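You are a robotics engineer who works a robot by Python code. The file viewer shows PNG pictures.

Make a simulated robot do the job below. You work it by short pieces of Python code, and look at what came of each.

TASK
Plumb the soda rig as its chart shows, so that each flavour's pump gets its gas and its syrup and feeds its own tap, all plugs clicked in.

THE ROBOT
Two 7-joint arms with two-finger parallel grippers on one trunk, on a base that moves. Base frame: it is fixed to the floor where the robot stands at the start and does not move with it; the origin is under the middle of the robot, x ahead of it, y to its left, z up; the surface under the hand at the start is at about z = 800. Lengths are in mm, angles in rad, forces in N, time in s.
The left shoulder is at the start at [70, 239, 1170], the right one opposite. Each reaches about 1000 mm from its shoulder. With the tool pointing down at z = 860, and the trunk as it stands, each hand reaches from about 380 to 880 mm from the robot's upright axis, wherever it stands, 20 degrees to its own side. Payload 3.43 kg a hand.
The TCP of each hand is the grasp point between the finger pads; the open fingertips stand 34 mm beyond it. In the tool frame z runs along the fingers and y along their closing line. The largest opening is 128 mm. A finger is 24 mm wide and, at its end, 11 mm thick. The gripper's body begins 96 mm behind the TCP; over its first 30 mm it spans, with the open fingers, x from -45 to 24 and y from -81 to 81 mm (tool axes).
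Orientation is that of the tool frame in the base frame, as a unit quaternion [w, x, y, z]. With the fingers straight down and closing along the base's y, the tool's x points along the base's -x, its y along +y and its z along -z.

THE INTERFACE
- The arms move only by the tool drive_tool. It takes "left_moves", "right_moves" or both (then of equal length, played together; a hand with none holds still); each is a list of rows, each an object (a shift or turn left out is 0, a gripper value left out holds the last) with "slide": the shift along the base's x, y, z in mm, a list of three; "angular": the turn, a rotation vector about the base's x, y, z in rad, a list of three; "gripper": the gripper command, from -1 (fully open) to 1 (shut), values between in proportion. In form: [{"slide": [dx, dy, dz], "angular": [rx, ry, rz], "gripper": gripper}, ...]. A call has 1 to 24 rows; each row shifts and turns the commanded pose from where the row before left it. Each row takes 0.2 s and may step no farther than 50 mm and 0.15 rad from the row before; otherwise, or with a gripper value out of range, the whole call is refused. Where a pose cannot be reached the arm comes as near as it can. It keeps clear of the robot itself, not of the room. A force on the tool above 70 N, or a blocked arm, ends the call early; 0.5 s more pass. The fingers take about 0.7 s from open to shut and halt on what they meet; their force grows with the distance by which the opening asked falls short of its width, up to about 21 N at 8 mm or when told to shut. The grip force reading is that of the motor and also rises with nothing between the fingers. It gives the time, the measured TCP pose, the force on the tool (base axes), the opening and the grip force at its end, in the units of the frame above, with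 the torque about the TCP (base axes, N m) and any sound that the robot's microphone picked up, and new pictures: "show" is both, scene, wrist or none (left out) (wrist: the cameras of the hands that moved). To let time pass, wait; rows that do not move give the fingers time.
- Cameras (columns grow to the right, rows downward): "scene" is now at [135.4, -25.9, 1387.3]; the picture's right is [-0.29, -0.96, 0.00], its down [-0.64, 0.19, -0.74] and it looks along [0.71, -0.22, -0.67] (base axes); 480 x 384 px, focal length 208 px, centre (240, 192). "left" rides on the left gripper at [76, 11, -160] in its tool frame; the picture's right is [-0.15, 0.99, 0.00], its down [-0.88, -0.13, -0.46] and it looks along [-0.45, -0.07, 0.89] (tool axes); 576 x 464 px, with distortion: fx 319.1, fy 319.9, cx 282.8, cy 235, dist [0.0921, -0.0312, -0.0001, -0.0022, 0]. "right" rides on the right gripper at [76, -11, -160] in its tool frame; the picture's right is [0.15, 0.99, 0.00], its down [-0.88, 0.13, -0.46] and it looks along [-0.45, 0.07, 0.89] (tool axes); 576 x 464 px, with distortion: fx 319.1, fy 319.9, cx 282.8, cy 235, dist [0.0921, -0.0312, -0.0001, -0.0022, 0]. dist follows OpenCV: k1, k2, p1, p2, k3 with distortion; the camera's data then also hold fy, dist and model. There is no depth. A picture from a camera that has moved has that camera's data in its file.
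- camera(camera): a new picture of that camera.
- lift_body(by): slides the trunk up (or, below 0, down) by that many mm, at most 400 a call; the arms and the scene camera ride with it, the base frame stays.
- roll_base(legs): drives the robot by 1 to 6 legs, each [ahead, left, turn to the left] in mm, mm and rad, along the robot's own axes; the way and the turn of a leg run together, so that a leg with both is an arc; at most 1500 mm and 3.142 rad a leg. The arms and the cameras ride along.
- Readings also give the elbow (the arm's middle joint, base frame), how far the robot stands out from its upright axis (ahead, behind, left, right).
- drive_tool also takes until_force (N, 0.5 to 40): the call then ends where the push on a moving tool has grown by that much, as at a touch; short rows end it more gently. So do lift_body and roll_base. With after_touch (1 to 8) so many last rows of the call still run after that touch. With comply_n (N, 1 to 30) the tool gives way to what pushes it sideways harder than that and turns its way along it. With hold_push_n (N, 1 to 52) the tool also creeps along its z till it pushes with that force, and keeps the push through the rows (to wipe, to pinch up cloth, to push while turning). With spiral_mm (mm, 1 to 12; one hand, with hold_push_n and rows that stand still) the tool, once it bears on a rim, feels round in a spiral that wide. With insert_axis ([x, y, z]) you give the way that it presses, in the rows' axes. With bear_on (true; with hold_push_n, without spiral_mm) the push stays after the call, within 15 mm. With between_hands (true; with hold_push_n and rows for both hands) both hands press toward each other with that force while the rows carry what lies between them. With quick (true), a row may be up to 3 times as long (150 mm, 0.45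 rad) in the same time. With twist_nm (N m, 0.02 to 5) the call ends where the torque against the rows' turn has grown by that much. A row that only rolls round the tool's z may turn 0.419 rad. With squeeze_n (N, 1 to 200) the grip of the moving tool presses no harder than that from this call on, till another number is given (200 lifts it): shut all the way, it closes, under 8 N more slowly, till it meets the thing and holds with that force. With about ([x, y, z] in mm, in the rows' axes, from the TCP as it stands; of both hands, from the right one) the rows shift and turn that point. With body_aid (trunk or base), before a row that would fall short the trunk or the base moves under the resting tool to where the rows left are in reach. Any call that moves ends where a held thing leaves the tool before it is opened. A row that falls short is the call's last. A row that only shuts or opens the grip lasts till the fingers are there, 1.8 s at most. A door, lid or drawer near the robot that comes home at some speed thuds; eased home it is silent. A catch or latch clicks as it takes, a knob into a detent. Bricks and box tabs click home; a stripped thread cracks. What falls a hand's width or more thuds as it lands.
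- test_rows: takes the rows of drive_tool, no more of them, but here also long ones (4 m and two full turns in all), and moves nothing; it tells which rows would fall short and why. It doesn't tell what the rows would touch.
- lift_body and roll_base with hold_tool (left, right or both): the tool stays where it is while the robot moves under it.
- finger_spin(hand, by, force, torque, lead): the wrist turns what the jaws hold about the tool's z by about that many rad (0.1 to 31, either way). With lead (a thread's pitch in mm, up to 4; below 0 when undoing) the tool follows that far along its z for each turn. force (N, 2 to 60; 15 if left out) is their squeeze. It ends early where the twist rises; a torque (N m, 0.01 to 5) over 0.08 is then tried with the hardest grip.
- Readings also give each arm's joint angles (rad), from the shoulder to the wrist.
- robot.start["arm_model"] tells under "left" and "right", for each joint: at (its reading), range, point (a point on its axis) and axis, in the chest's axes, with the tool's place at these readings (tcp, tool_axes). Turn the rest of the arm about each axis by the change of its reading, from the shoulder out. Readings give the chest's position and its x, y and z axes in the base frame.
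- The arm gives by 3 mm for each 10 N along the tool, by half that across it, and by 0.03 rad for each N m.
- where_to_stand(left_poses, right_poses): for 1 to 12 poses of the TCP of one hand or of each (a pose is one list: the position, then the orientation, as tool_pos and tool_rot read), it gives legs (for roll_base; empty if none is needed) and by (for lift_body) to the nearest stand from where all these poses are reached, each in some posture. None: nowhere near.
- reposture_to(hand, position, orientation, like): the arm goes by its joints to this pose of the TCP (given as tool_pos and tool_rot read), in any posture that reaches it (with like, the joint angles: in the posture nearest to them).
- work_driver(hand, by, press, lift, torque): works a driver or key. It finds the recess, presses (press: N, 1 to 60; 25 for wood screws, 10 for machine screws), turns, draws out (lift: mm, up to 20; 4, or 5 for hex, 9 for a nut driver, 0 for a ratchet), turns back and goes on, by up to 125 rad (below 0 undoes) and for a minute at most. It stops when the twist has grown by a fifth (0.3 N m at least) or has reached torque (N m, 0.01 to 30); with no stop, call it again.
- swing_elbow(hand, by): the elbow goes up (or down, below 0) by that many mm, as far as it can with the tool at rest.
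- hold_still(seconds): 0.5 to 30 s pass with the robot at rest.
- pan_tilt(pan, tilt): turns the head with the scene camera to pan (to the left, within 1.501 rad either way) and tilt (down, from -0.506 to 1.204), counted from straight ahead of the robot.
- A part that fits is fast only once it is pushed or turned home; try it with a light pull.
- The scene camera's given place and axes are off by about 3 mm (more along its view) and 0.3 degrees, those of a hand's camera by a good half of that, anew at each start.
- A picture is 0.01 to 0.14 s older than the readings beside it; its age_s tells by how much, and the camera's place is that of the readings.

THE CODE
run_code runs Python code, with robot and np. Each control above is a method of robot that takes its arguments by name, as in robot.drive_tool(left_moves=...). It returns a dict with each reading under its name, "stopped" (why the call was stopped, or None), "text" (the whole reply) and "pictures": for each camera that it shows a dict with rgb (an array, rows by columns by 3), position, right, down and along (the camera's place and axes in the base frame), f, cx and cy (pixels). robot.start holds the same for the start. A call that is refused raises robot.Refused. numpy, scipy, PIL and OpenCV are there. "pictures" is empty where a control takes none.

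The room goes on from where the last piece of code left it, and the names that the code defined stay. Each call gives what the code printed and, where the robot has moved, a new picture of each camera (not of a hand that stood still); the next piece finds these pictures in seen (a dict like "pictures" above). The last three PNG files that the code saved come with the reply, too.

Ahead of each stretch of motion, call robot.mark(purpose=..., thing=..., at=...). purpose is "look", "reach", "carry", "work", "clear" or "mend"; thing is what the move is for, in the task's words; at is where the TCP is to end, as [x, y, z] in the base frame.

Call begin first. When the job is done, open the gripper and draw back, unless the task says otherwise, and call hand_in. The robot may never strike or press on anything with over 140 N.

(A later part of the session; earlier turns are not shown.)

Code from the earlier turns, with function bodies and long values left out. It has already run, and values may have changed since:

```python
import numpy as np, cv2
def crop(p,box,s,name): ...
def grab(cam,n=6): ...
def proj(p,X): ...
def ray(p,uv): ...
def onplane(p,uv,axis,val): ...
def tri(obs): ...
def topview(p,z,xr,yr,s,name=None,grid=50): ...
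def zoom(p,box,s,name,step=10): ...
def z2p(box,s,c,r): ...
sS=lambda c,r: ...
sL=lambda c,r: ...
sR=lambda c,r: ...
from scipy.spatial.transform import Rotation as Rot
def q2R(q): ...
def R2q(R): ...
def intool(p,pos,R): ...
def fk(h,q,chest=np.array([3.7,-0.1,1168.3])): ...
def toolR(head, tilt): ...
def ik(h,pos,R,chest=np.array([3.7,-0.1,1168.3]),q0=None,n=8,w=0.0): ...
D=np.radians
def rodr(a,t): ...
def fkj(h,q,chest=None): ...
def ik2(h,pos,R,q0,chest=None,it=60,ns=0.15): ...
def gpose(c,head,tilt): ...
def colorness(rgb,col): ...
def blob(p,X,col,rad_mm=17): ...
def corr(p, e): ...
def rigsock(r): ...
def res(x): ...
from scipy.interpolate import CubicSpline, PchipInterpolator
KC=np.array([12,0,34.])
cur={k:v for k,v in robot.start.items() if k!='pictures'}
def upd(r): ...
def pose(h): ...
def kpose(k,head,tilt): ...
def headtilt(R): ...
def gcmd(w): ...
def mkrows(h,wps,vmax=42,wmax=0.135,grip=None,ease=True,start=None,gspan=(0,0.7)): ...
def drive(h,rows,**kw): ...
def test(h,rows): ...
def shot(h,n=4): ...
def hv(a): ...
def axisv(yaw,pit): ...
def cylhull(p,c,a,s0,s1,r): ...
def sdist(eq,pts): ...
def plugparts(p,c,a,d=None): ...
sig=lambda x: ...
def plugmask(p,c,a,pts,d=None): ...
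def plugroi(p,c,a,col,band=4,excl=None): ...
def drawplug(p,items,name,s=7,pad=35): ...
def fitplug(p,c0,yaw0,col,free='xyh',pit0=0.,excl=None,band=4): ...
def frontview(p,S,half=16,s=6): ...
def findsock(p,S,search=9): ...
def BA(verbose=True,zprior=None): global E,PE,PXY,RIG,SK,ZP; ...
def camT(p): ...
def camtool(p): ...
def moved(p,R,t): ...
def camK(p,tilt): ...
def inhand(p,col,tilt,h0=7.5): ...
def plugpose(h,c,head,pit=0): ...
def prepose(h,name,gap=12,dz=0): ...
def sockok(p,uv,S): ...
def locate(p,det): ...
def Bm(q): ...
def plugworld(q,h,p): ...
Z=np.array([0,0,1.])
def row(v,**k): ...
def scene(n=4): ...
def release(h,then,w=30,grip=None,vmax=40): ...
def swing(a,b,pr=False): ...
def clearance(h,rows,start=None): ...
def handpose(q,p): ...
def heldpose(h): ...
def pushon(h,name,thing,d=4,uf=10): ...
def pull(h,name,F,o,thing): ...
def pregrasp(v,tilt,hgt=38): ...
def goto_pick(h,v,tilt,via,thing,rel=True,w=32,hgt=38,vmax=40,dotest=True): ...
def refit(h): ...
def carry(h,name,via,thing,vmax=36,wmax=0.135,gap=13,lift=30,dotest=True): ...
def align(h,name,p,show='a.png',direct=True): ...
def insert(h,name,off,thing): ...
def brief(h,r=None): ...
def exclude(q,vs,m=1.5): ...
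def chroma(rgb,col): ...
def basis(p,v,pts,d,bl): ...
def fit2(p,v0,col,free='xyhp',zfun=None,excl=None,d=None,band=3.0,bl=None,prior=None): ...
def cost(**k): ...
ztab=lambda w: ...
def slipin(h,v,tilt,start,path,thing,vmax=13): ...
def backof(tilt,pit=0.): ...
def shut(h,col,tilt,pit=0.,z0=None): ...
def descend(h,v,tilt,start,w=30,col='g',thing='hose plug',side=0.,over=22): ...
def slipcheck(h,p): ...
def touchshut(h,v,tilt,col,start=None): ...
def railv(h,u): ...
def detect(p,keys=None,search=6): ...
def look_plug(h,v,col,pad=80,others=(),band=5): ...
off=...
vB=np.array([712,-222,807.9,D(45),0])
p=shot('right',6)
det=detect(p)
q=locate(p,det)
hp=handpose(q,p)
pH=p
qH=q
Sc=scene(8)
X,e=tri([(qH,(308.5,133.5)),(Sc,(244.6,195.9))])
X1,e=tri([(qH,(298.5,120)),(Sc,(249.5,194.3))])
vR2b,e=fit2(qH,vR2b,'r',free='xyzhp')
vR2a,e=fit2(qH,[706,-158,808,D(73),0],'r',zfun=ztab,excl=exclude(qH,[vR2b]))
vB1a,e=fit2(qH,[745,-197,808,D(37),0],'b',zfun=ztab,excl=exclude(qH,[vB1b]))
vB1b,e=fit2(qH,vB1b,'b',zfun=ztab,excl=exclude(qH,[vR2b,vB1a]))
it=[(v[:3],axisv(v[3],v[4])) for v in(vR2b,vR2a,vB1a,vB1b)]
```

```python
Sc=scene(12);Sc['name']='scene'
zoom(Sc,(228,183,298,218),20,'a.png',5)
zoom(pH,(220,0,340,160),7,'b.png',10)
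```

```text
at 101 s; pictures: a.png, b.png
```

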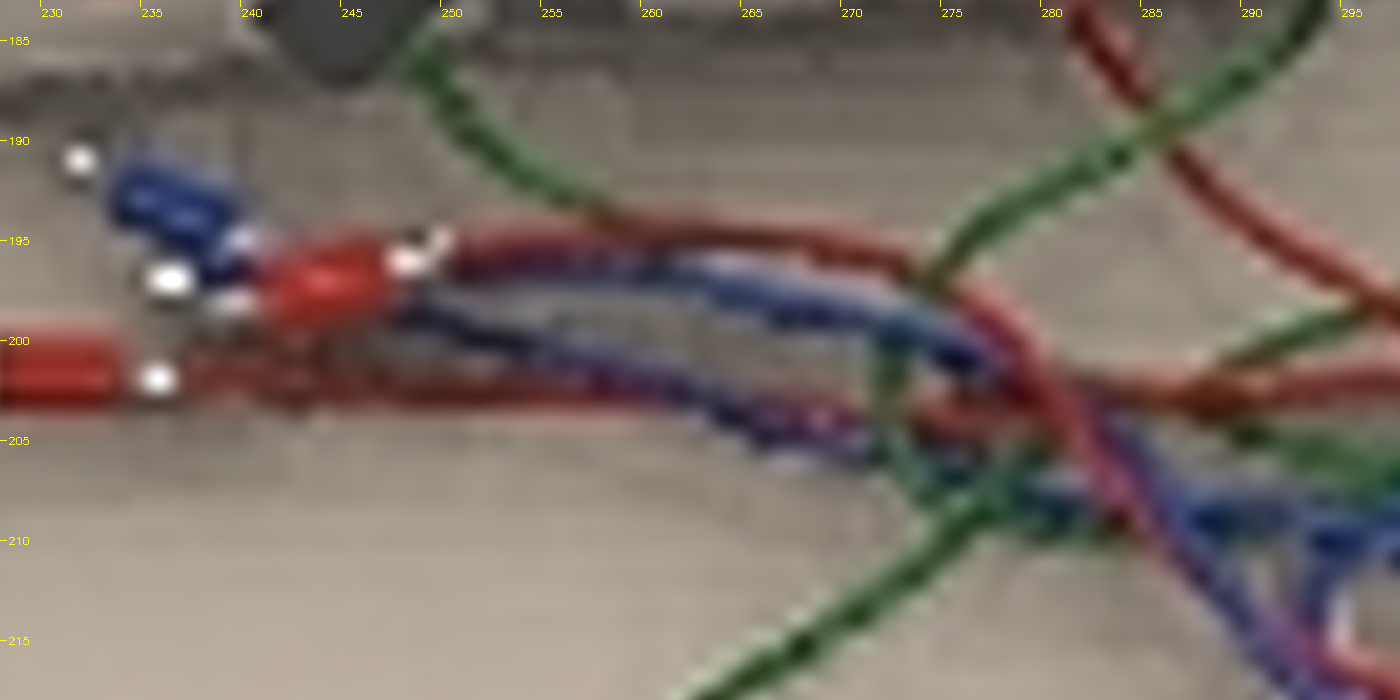

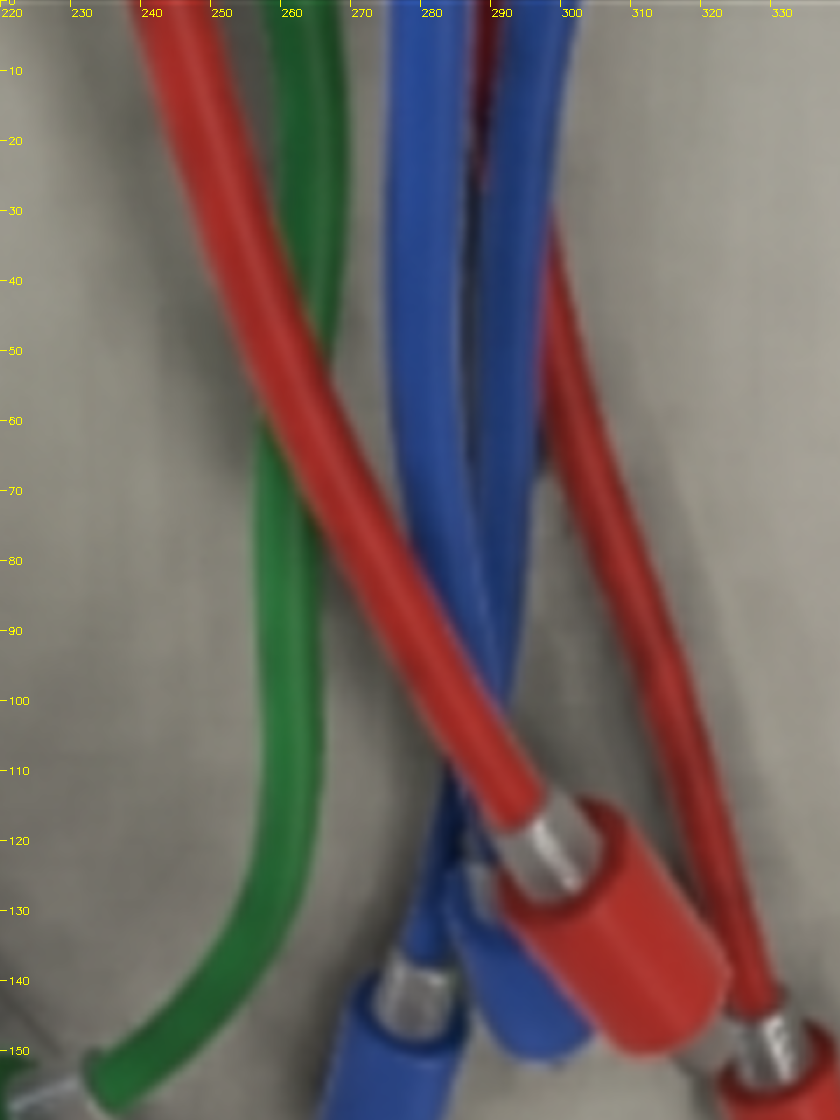

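```python
def curve3d(pa,ca,pb,cb):
    cb=np.array(cb,float);t=np.r_[0,np.cumsum(np.linalg.norm(np.diff(cb,axis=0),axis=1))];dense=PchipInterpolator(t,cb)(np.linspace(0,t[-1],300));out=[]
    for uv in ca:
        d=ray(pa,uv);X=pa['position']+np.outer(np.linspace(120,420,601),d);X=X[X[:,2]>795];U=proj(pb,X)
        dd=np.linalg.norm(U[:,None]-dense[None],axis=2).min(1);out.append(np.r_[X[dd.argmin()],dd.min()])
    return np.array(out).round(1)
print('R2l\n',curve3d(qH,[(294,115),(285,98),(275,80),(264,60),(255,40),(249,20),(243,0)],Sc,[(248,196),(252,195.2),(257,194.4),(262,194.4),(268,195),(274,196.7),(278,199.5)]))
print('B1l\n',curve3d(qH,[(289,100),(284,80),(281.5,60),(280,40),(280,20),(281,0)],Sc,[(246,196.6),(252,196.2),(257,196.2),(262,196.7),(268,198.3),(274,200),(278,201.8)]))
print('B1u\n',curve3d(qH,[(280,135),(284,115),(291,80),(292,60),(293,40),(294.5,20),(297,0)],Sc,[(240,195),(248,198.5),(254,200.4),(260,202.2),(266,204.6),(272,205.8),(278,207.5)]))
print('G2\n',curve3d(qH,[(238,155),(252,142),(260,125),(262,100),(261,70),(264,30),(263,0)],Sc,[(246,181),(249,186),(251,189.5),(254,192),(258,194),(264,196),(272,198.5),(280,201)]))
print('R2u\n',curve3d(qH,[(328,142),(321,115),(312,85),(303,55)],Sc,[(236,202),(242,202.3),(250,202.8),(260,203),(270,203.8),(278,204)]))
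```

```text
R2l
 [[ 692.3 -237.2  832.6    0. ]
 [ 686.8 -253.8  838.     0. ]
 [ 684.7 -266.4  837.5    0. ]
 [ 683.2 -278.6  835.8    0. ]
 [ 680.8 -289.1  834.4    0. ]
 [ 676.9 -298.   834.     0. ]
 [ 673.6 -306.1  833.3    0. ]]
B1l
 [[ 690.6 -245.8  828.     0. ]
 [ 683.6 -260.   830.3    0.1]
 [ 676.1 -271.6  833.     0. ]
 [ 669.8 -280.9  833.6    0. ]
 [ 663.7 -288.5  833.7    0. ]
 [ 657.7 -295.1  834.     0. ]]
B1u
 [[ 727.8 -211.9  805.8    0.1]
 [ 713.3 -225.1  804.9    0. ]
 [ 690.3 -246.4  807.5    0.1]
 [ 681.4 -257.1  807.6    0.1]
 [ 673.8 -266.4  807.1    0. ]
 [ 666.7 -274.6  806.6    0. ]
 [ 659.9 -281.4  805.5    0. ]]
G2
 [[ 738.  -242.6  849.3    0.1]
 [ 723.  -244.2  846.3    0. ]
 [ 712.7 -248.4  840.     0.1]
 [ 702.6 -258.8  833.4    0.1]
 [ 691.8 -272.6  829.4    0. ]
 [ 675.  -288.8  830.7    0.1]
 [ 666.6 -299.3  829.9    0.1]]
R2u
 [[ 698.3 -183.1  805.9    0.1]
 [ 688.9 -209.2  805.8    0. ]
 [ 681.8 -232.8  803.6    0. ]
 [ 675.3 -253.6  803.3    0. ]]
at 101 s; pictures: none, as the robot has not moved
```

```python
def rpose(k,head,tilt,roll):
    R=Rot.from_rotvec(hv(head)*roll).as_matrix()@toolR(head,tilt);return np.asarray(k,float)-R@KC,R
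vR2b=np.array([697.2,-213.8,826,D(83),D(-12)])
tp=rpose([695,-222,851],D(82),D(28),D(-8));print('tool z',tp[1][:,2].round(2))
rows=mkrows('right',[tp],vmax=20,wmax=0.12,grip=25,start=hp);clearance('right',rows);test('right',rows)
robot.mark(purpose='reach',thing='red hose plug',at=[float(x) for x in tp[0]-Z*30])
drive('right',rows)
p2=shot('right',6);q2=locate(p2,detect(p2));hp=handpose(q2,p2)
def fitmulti(qs,v0,col,excls):
    # alternate single-view fits, then intersect the centre rays
    v=np.array(v0,float)
    for it in range(3):
        vs=[fit2(q_,v,col,excl=ex)[0] for q_,ex in zip(qs,excls)]
        X,e=tri([(q_,proj(q_,w[:3])) for q_,w in zip(qs,vs)]);v=np.r_[X,np.mean([w[3:] for w in vs],0)]
    print(X.round(1),e,[np.degrees(w[3:]).round(1) for w in vs]);return v
vR2b=fitmulti([qH,q2],vR2b,'r',[exclude(qH,[vR2a]),exclude(q2,[vR2a])])
vB1b=fitmulti([qH,q2],vB1b,'b',[exclude(qH,[vR2b,vB1a]),exclude(q2,[vR2b,vB1a])])
drawplug(q2,[(v[:3],axisv(v[3],v[4])) for v in(vR2b,vR2a,vB1a,vB1b)],'a.png',s=6,pad=80)
```

```text
tool z [ 0.19  0.45 -0.87]
  body clear of rig face 18, of table 149
test: every row is in reach
right t=102.4 corner=[ 694.  -222.8  852.8] head=81.9 tilt=28.8 roll=-7.6 F=[0.6, -0.4, -0.4] open=24.8 q=[ 1.12  0.79 -1.06  1.6   1.5  -1.3  -0.78] elbow=[367.5, -523.7, 1045.7] stopped=
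  sockets {'grape_gas': [0.0, -0.1], 'grape_in': [-0.0, 0.0]} shift [ 0.1 -0.7  0.1]
[ 696.2 -214.9  826.3] [array([ 0. , -0.1]), array([-0.,  0.])] [array([ 82. , -11.2]), array([ 81.8, -10. ])]
[ 712.5 -212.2  816.3] [array([ 0., -1.]), array([-0.5,  0.9])] [array([ 69.2, -25.4]), array([ 62.4, -20.4])]
at 102 s; pictures: scene, right, a.png
```

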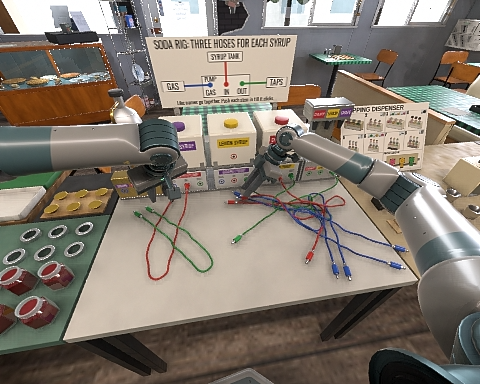

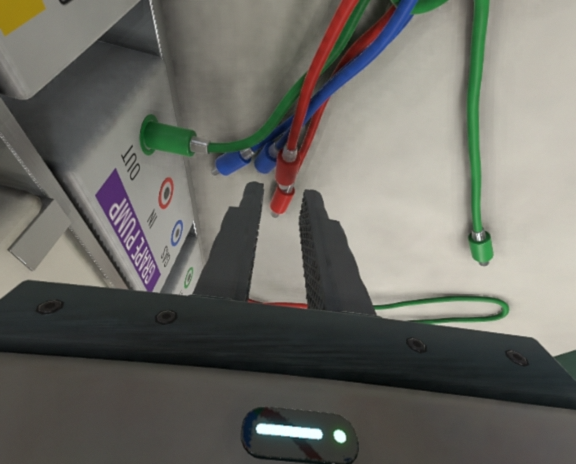

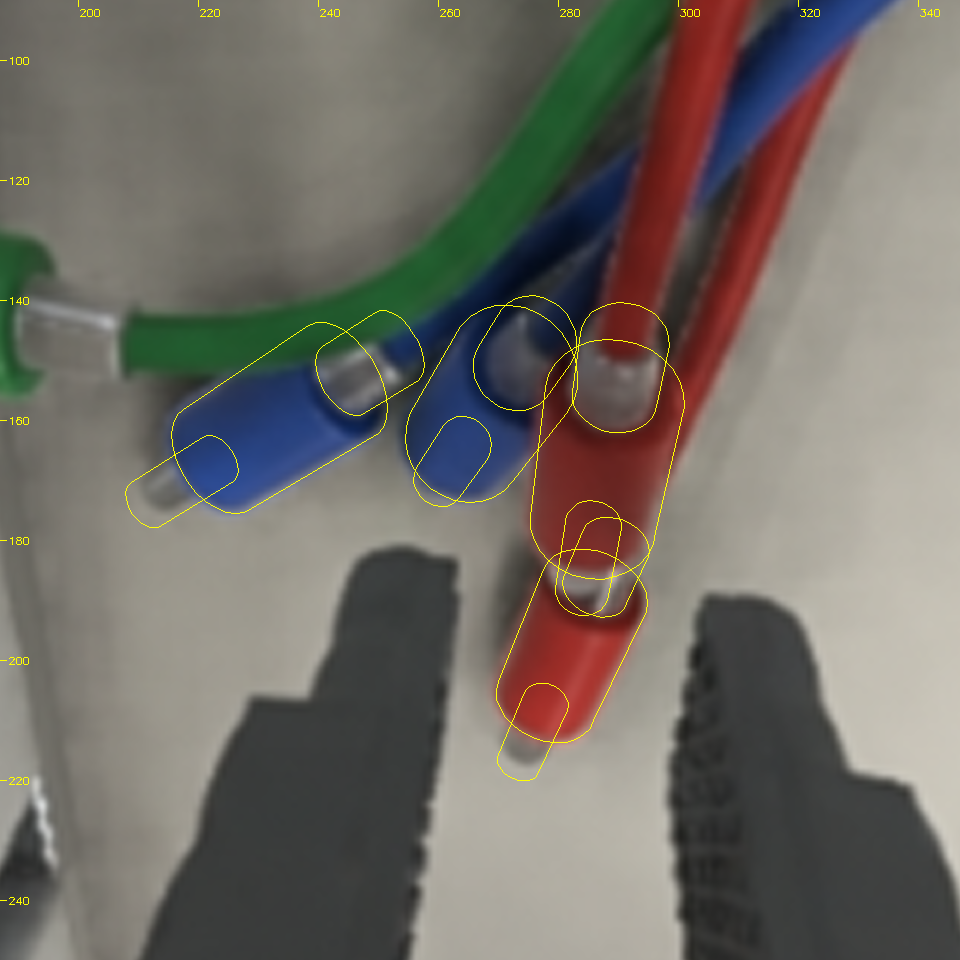

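```python
tp=rpose([695.9,-224.9,818.5],D(82),D(28),D(-8))
mid=(tp[0]+Z*17,tp[1])
robot.mark(purpose='reach',thing='red hose plug',at=[float(x) for x in tp[0]])
drive('right',mkrows('right',[mid],vmax=10,start=hp,ease=False)+[row(-Z*17/4)]*4,until_force=4)
p3=shot('right');q3=locate(p3,detect(p3));hp=handpose(q3,p3)
v,e=fit2(q3,vR2b,'r',excl=exclude(q3,[vR2a]));print(v[:3].round(1),np.degrees(v[3:]).round(1),e)
v,e=fit2(q3,v,'r',free='xyzhp',excl=exclude(q3,[vR2a]));print(v[:3].round(1),np.degrees(v[3:]).round(1),e)
drawplug(q3,[(v[:3],axisv(v[3],v[4]))],'b.png',s=7,pad=60)
```

```text
right t=104.3 corner=[ 696.  -226.   816.9] head=82.0 tilt=28.2 roll=-8.0 F=[0.5, -0.5, -0.1] open=24.8 q=[ 1.09  0.79 -1.09  1.58  1.48 -1.24 -0.81] elbow=[362.7, -522.9, 1030.4] stopped=
  sockets {'grape_gas': [0.0, -0.1], 'grape_in': [-0.1, 0.0]} shift [-0.5 -0.3 -0.1]
[ 694.8 -217.4  826.3] [ 81.7 -14.2] 0.1971303991701532
[ 695.9 -211.7  821.5] [ 81.7 -13.3] 0.1908227296182673
at 104 s; pictures: scene, right, b.png
```

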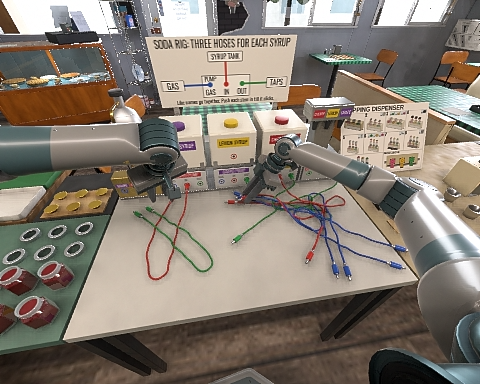

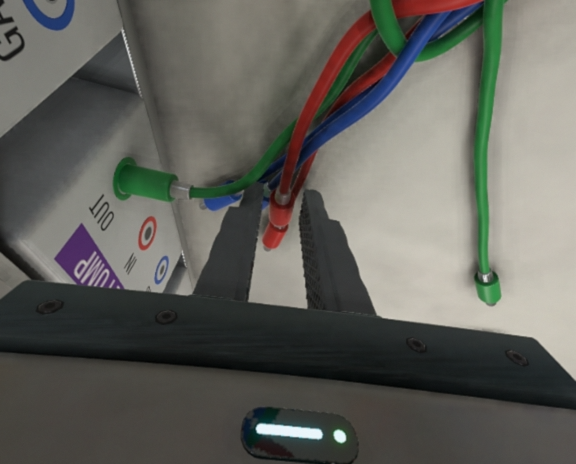

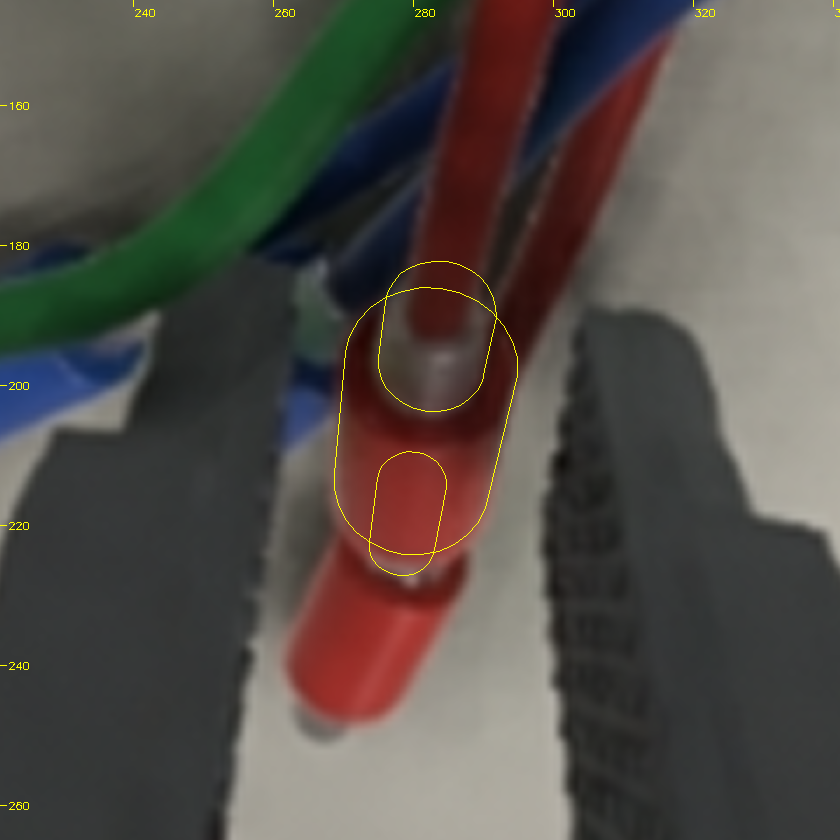

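```python
drive('right',[{'gripper':1}])
p4=shot('right');assert 13<cur['right_opening']<15.6
tp=rpose([625,-222,822],D(106),D(28),D(0))
rows=mkrows('right',[rpose([680,-220,824],D(87),D(28),D(-6)),tp],vmax=16,wmax=0.1);clearance('right',rows)
robot.mark(purpose='carry',thing='red hose plug, off the blue plugs',at=[float(x) for x in tp[0]])
drive('right',rows)
p5=shot('right');q5=locate(p5,detect(p5));hp=handpose(q5,p5)
ck=camK(p5,D(28));v,e=fit2(ck,[11,0,8,0,D(-12)],'r',band=1.5);print(v[:3].round(1),np.degrees(v[3:]).round(1),e)
v_,e=fit2(ck,v,'r',free='xyzhp',band=1.5);print(v_[:3].round(1),np.degrees(v_[3:]).round(1),e)
drawplug(ck,[(v[:3],axisv(v[3],v[4]))],'a.png',s=7,pad=50)
Sc=scene(8);topview(Sc,807.5,(480,800),(-460,-60),3,'b.png')
```

```text
right t=104.8 corner=[ 696.3 -226.1  816.6] head=82.0 tilt=28.2 roll=-7.9 F=[0.6, -0.8, 0.1] open=14.7 q=[ 1.09  0.79 -1.09  1.57  1.48 -1.24 -0.81] elbow=[361.1, -524.3, 1034.6] stopped=
  body clear of rig face 19, of table 118
right t=106.8 corner=[ 625.2 -221.   821.8] head=106.0 tilt=28.0 roll=-0.1 F=[1.5, -0.7, -0.6] open=14.7 q=[ 1.12  0.77 -1.1   1.54  1.69 -1.5  -1.17] elbow=[368.7, -516.4, 1036.5] stopped=
  sockets {} shift [0. 0. 0.]
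[13.6  0.4  8. ] [  0.6 -11.2] 0.0847698433490248
[23.3  1.1  0.5] [ 0.4 -9.1] 0.07801159109914199
at 107 s; pictures: scene, right, a.png, b.png
```

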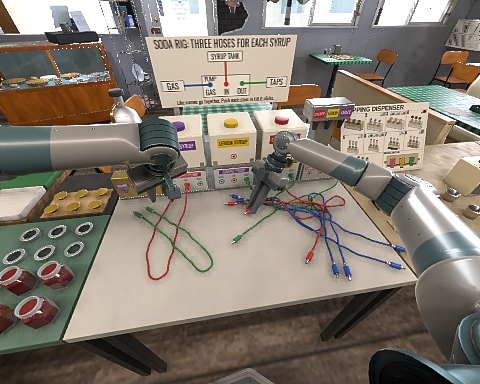

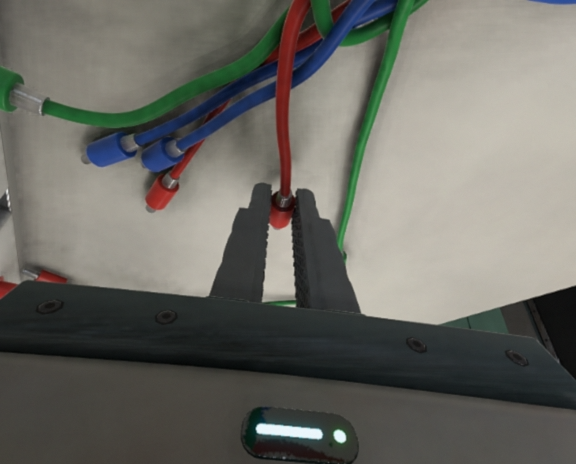

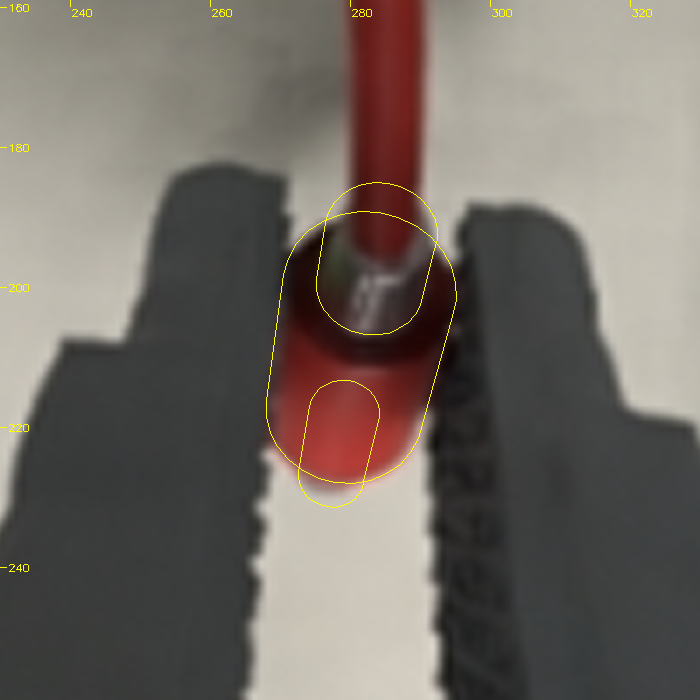

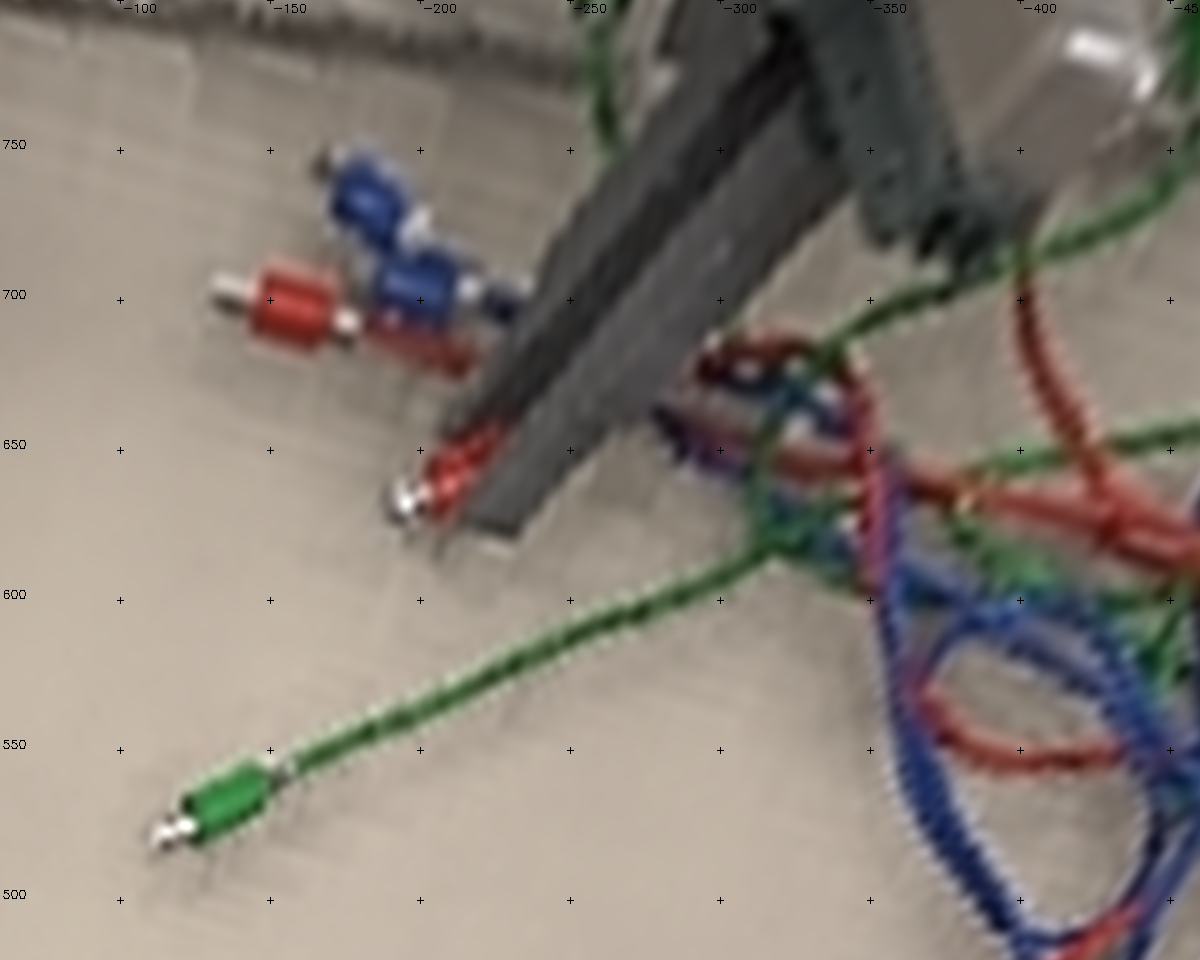

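```python
tp=rpose([600,-172,804.5],D(108),D(28),0)
rows=mkrows('right',[rpose([607,-185,818],D(108),D(28),0),tp],vmax=13,wmax=0.1,start=hp)
robot.mark(purpose='carry',thing='red hose plug, laid aside',at=[float(x) for x in tp[0]])
drive('right',rows)
p6=shot('right');q6=locate(p6,detect(p6))
vB1b,e=fitplug(q6,[703,-198,808],D(60),'b',band=6);vB1b,e=fit2(q6,vB1b,'b',zfun=ztab);print(vB1b[:3].round(1),np.degrees(vB1b[3:]).round(1),e)
drawplug(q6,[(vB1b[:3],axisv(vB1b[3],vB1b[4]))],'a.png',s=5,pad=80)
```

```text
right t=108.6 corner=[ 602.  -179.3  805.5] head=107.6 tilt=27.3 roll=0.1 F=[3.0, -9.1, 1.3] open=14.7 q=[ 1.1   0.74 -1.15  1.64  1.65 -1.45 -1.08] elbow=[376.6, -505.4, 1031.0] stopped=
  sockets {} shift [0. 0. 0.]
[ 702.4 -175.7  809.9] [71.1 -9.9] 0.2791136906294015
at 109 s; pictures: scene, right, a.png
```

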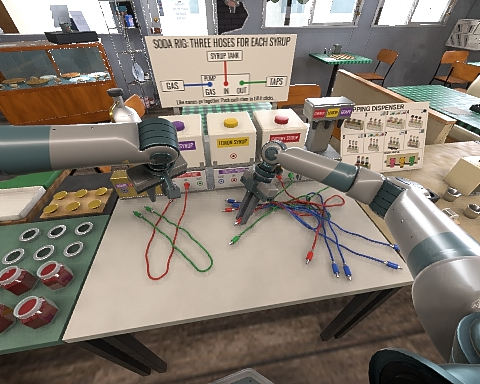

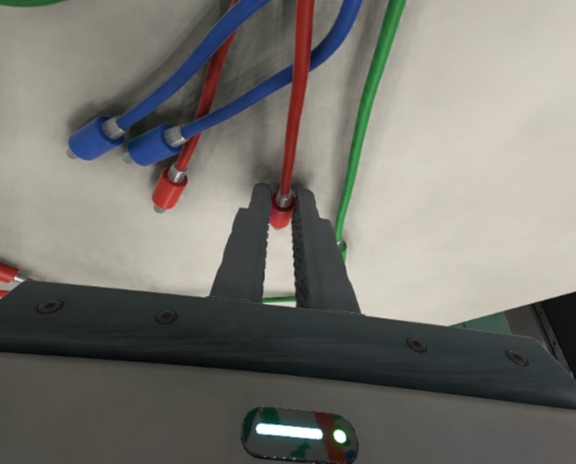

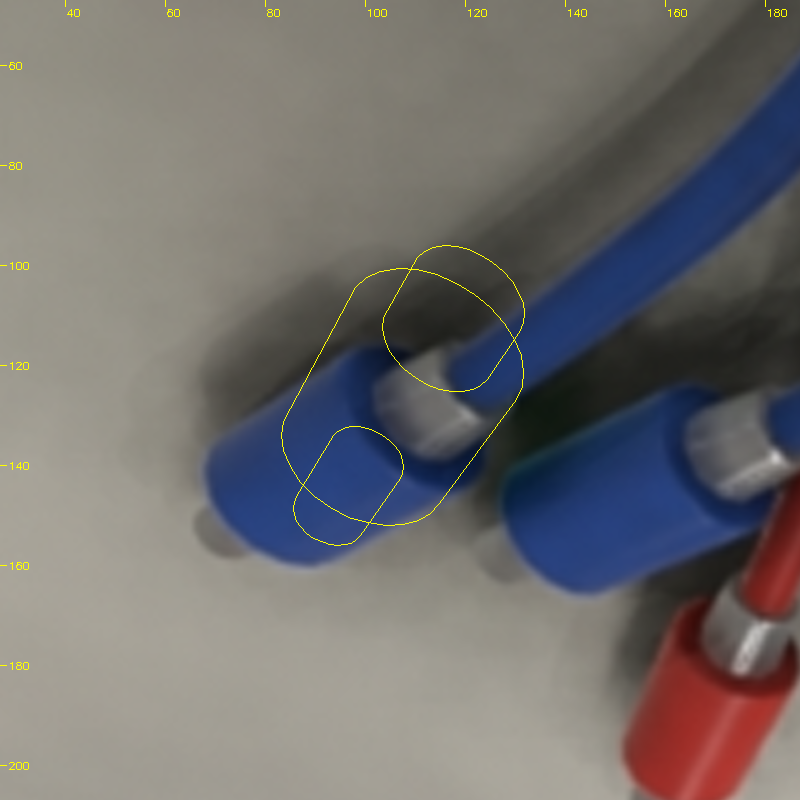

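```python
Sc=scene(10);topview(Sc,807.5,(280,870),(-700,130),1.7,'b.png')
zoom(Sc,(215,165,365,255),9,'a.png')
```

```text
at 109 s; pictures: b.png, a.png
```

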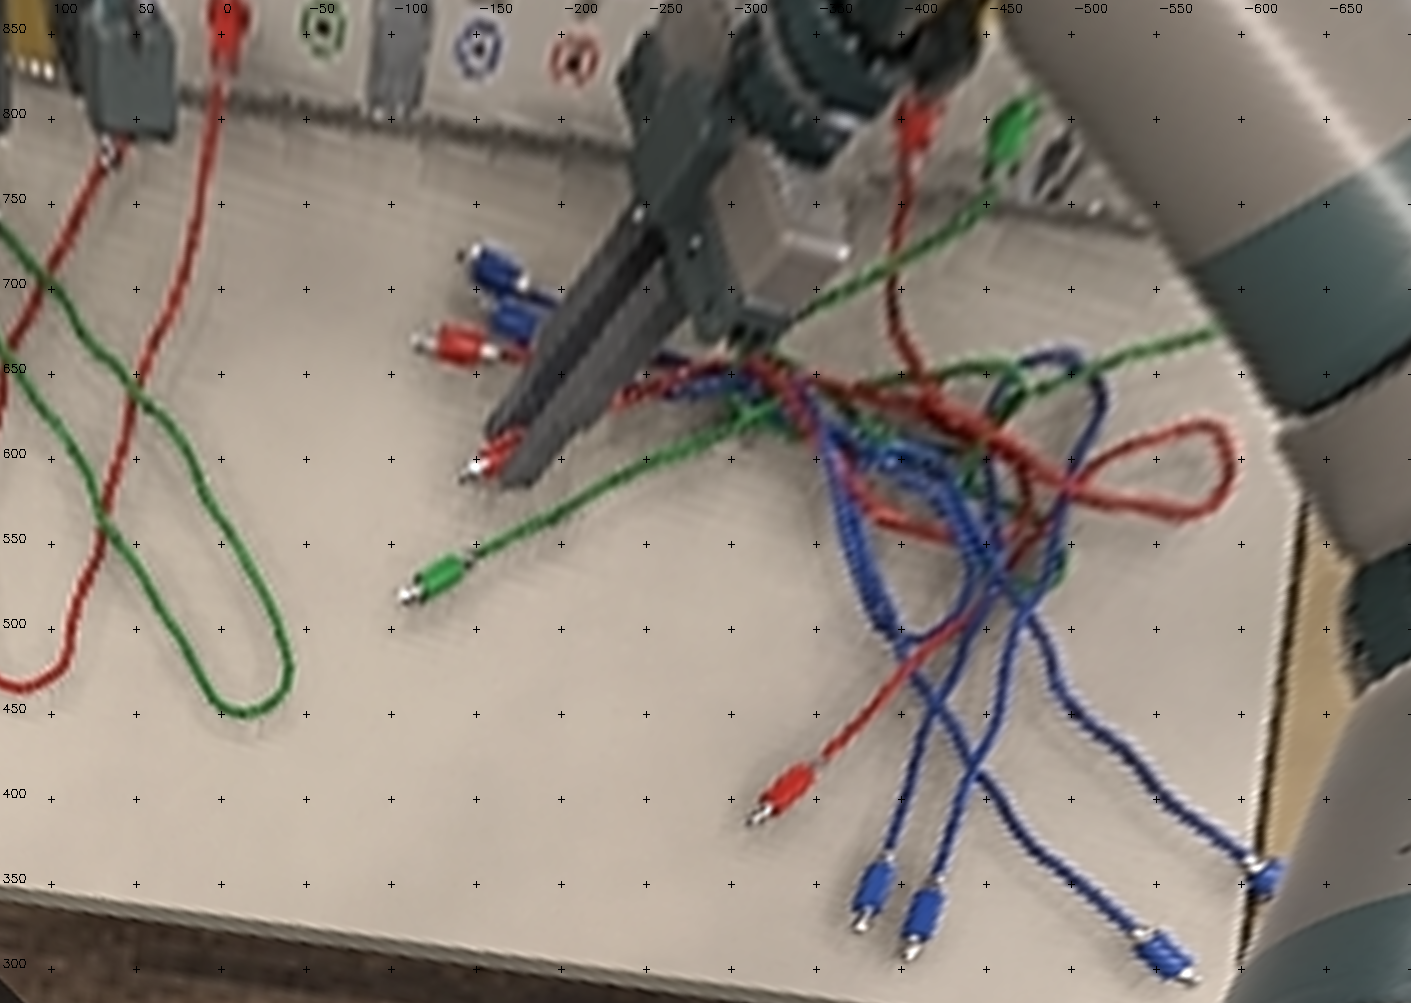

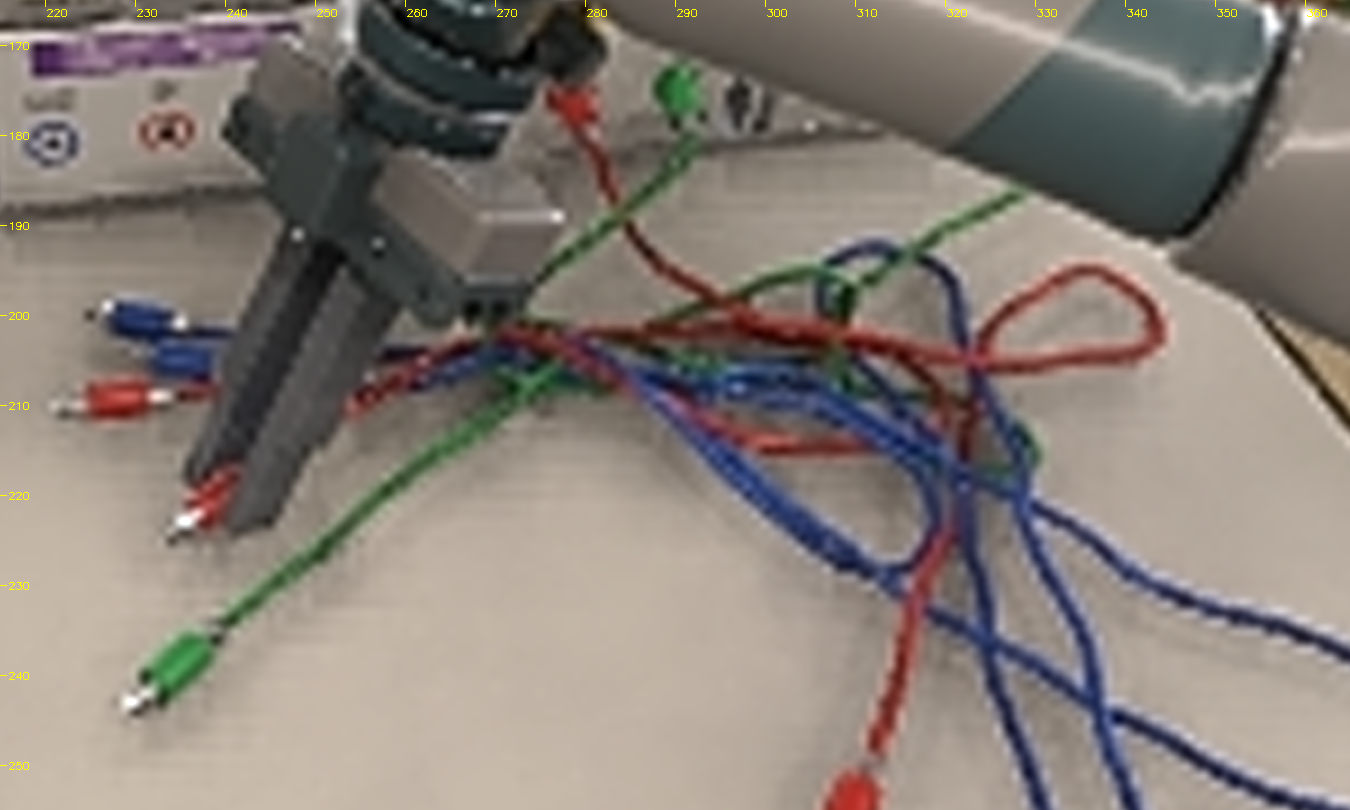

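```python
robot.mark(purpose='carry',thing='red hose plug, laid aside',at=[float(x) for x in pose('right')[0]-hv(D(108))*16])
drive('right',[row(-hv(D(108))*9),row(-hv(D(108))*9),row(-hv(D(108))*5-Z*1.5)])
print(cur['right_ft_force'])
robot.mark(purpose='clear',thing='red hose plug',at=[float(x) for x in pose('right')[0]+Z*40])
drive('right',[{'gripper':gcmd(28)}])
p,R=pose('right')
tp=kpose([640,-370,930],D(60),D(10))
rows=mkrows('right',[(p+Z*45,R),tp],vmax=32,grip=110,gspan=(0.4,1));clearance('right',rows);test('right',rows)
q_=moved(camT(p6),tp[1],tp[0]);print(q_['position'],[proj(q_,x).round() for x in([660,-300,820],[600,-470,820],[500,-400,810],[660,-500,810],[580,-580,810])])
```

```text
right t=110.0 corner=[ 607.4 -194.   804.5] head=107.6 tilt=28.0 roll=-0.0 F=[0.1, 0.7, -0.3] open=14.7 q=[ 1.1   0.75 -1.14  1.6   1.67 -1.46 -1.13] elbow=[373.2, -512.3, 1028.0] stopped=
[0.1, 0.7, -0.3]
right t=110.7 corner=[ 607.5 -195.5  805. ] head=108.2 tilt=28.0 roll=-0.0 F=[0.3, -0.4, 0.3] open=27.5 q=[ 1.1   0.75 -1.14  1.6   1.67 -1.46 -1.14] elbow=[373.2, -512.3, 1028.0] stopped=
  body clear of rig face 31, of table 127
test: every row is in reach
[ 599.77307686 -459.99242637 1112.01091345] [array([293., 197.]), array([287., -35.]), array([445.,  13.]), array([191., -46.]), array([ 242., -319.])]
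at 111 s; pictures: scene, right
```

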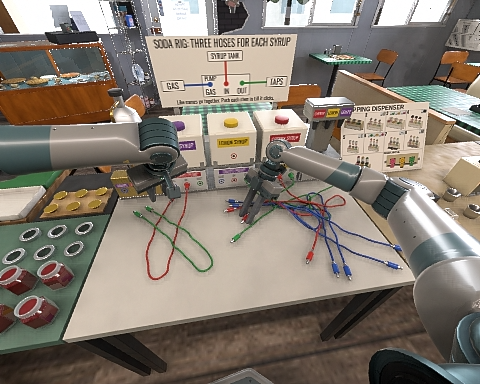

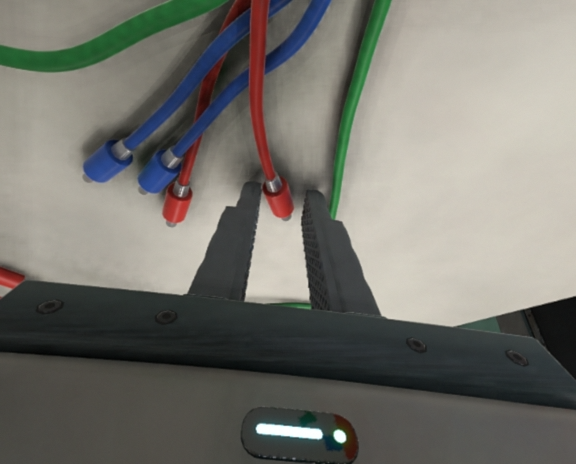

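```python
p,R=pose('right')
tp=kpose([585,-445,950],D(90),D(3))
rows=mkrows('right',[(p+Z*50,R),tp],vmax=34,grip=126,gspan=(0.4,1));clearance('right',rows);test('right',rows)
robot.mark(purpose='look',thing='heap of hoses',at=[float(x) for x in tp[0]])
drive('right',rows)
pV=shot('right',8);qV=locate(pV,detect(pV))
topview(qV,815,(460,740),(-600,-250),4,'a.png',grid=0)
```

```text
body clear of rig face 52, of table 129
test: every row is in reach
right t=113.6 corner=[ 583.8 -443.7  948.9] head=89.9 tilt=3.1 roll=0.2 F=[0.0, -0.5, 0.0] open=125.9 q=[ 1.38  1.09 -1.16  1.72  1.56 -1.79 -0.95] elbow=[296.3, -605.1, 1139.2] stopped=
  sockets {} shift [0. 0. 0.]
at 114 s; pictures: scene, right, a.png
```

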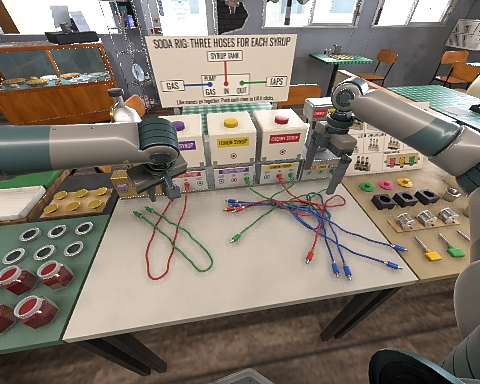

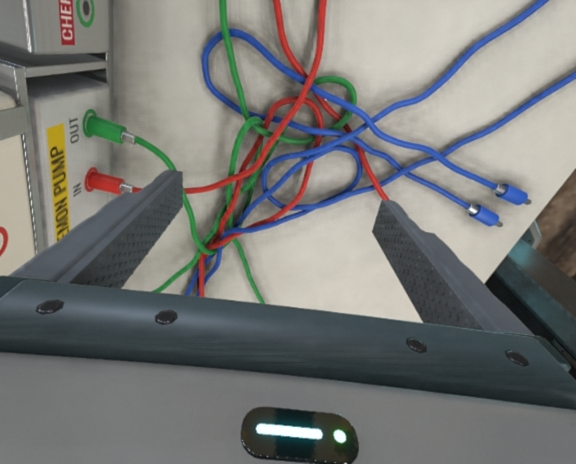

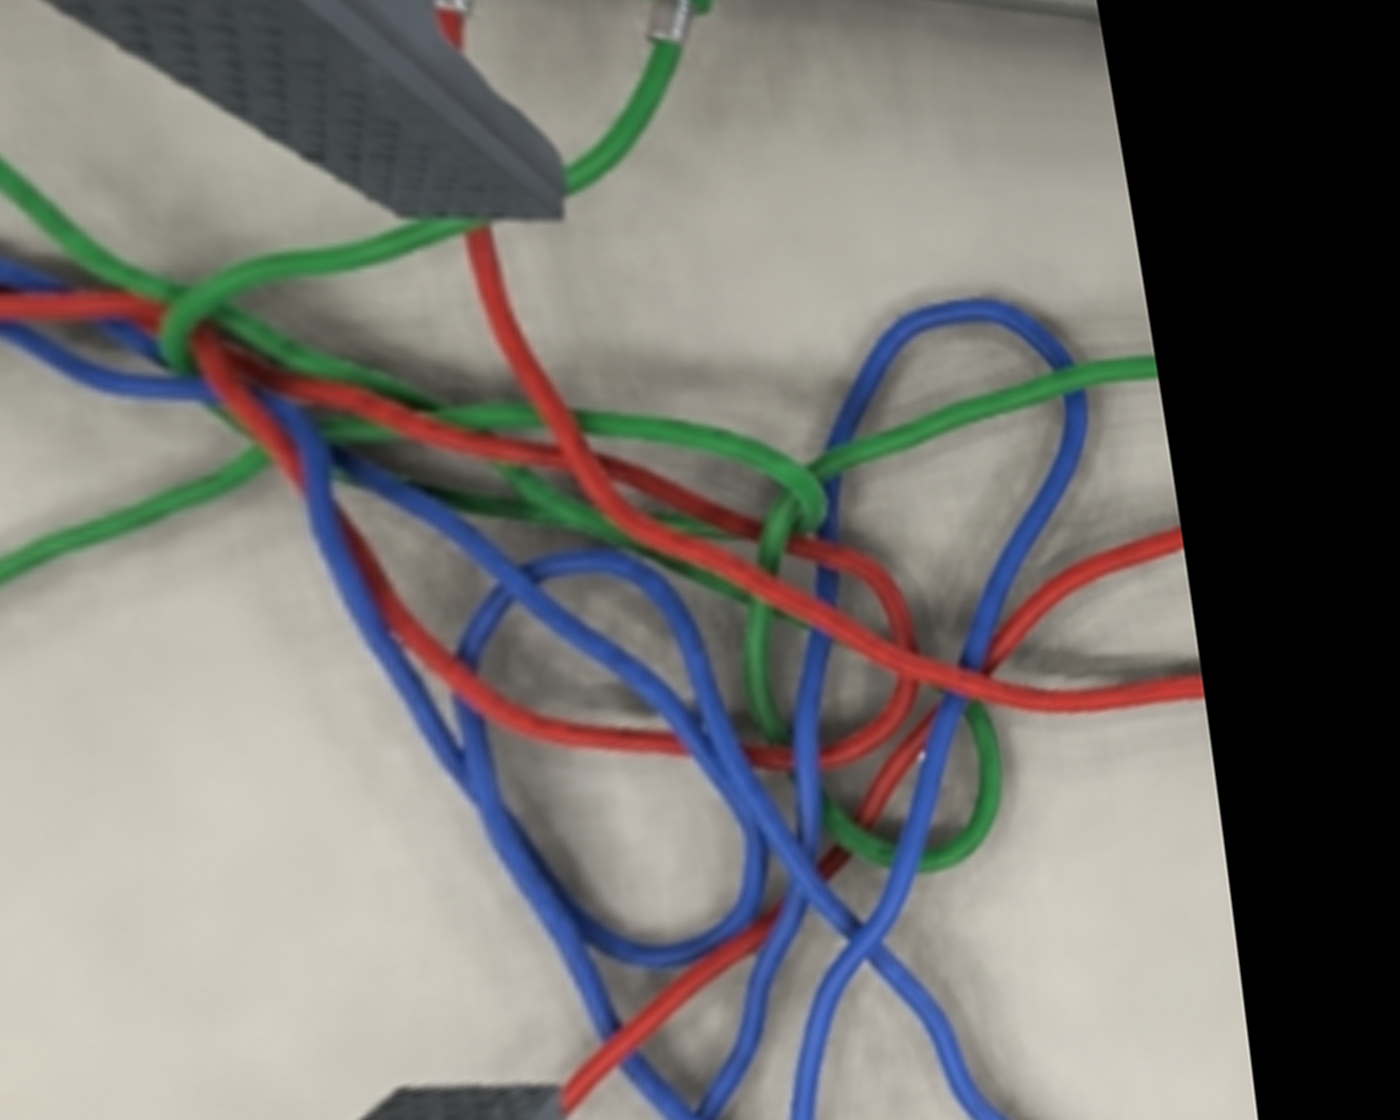

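```python
topview(qV,812,(300,560),(-600,-330),4.5,'a.png',grid=0)
zoom(pV,(160,170,290,300),9,'b.png',0)
zoom(pV,(225,60,375,190),8,'c.png',0)
```

```text
at 114 s; pictures: a.png, b.png, c.png
```

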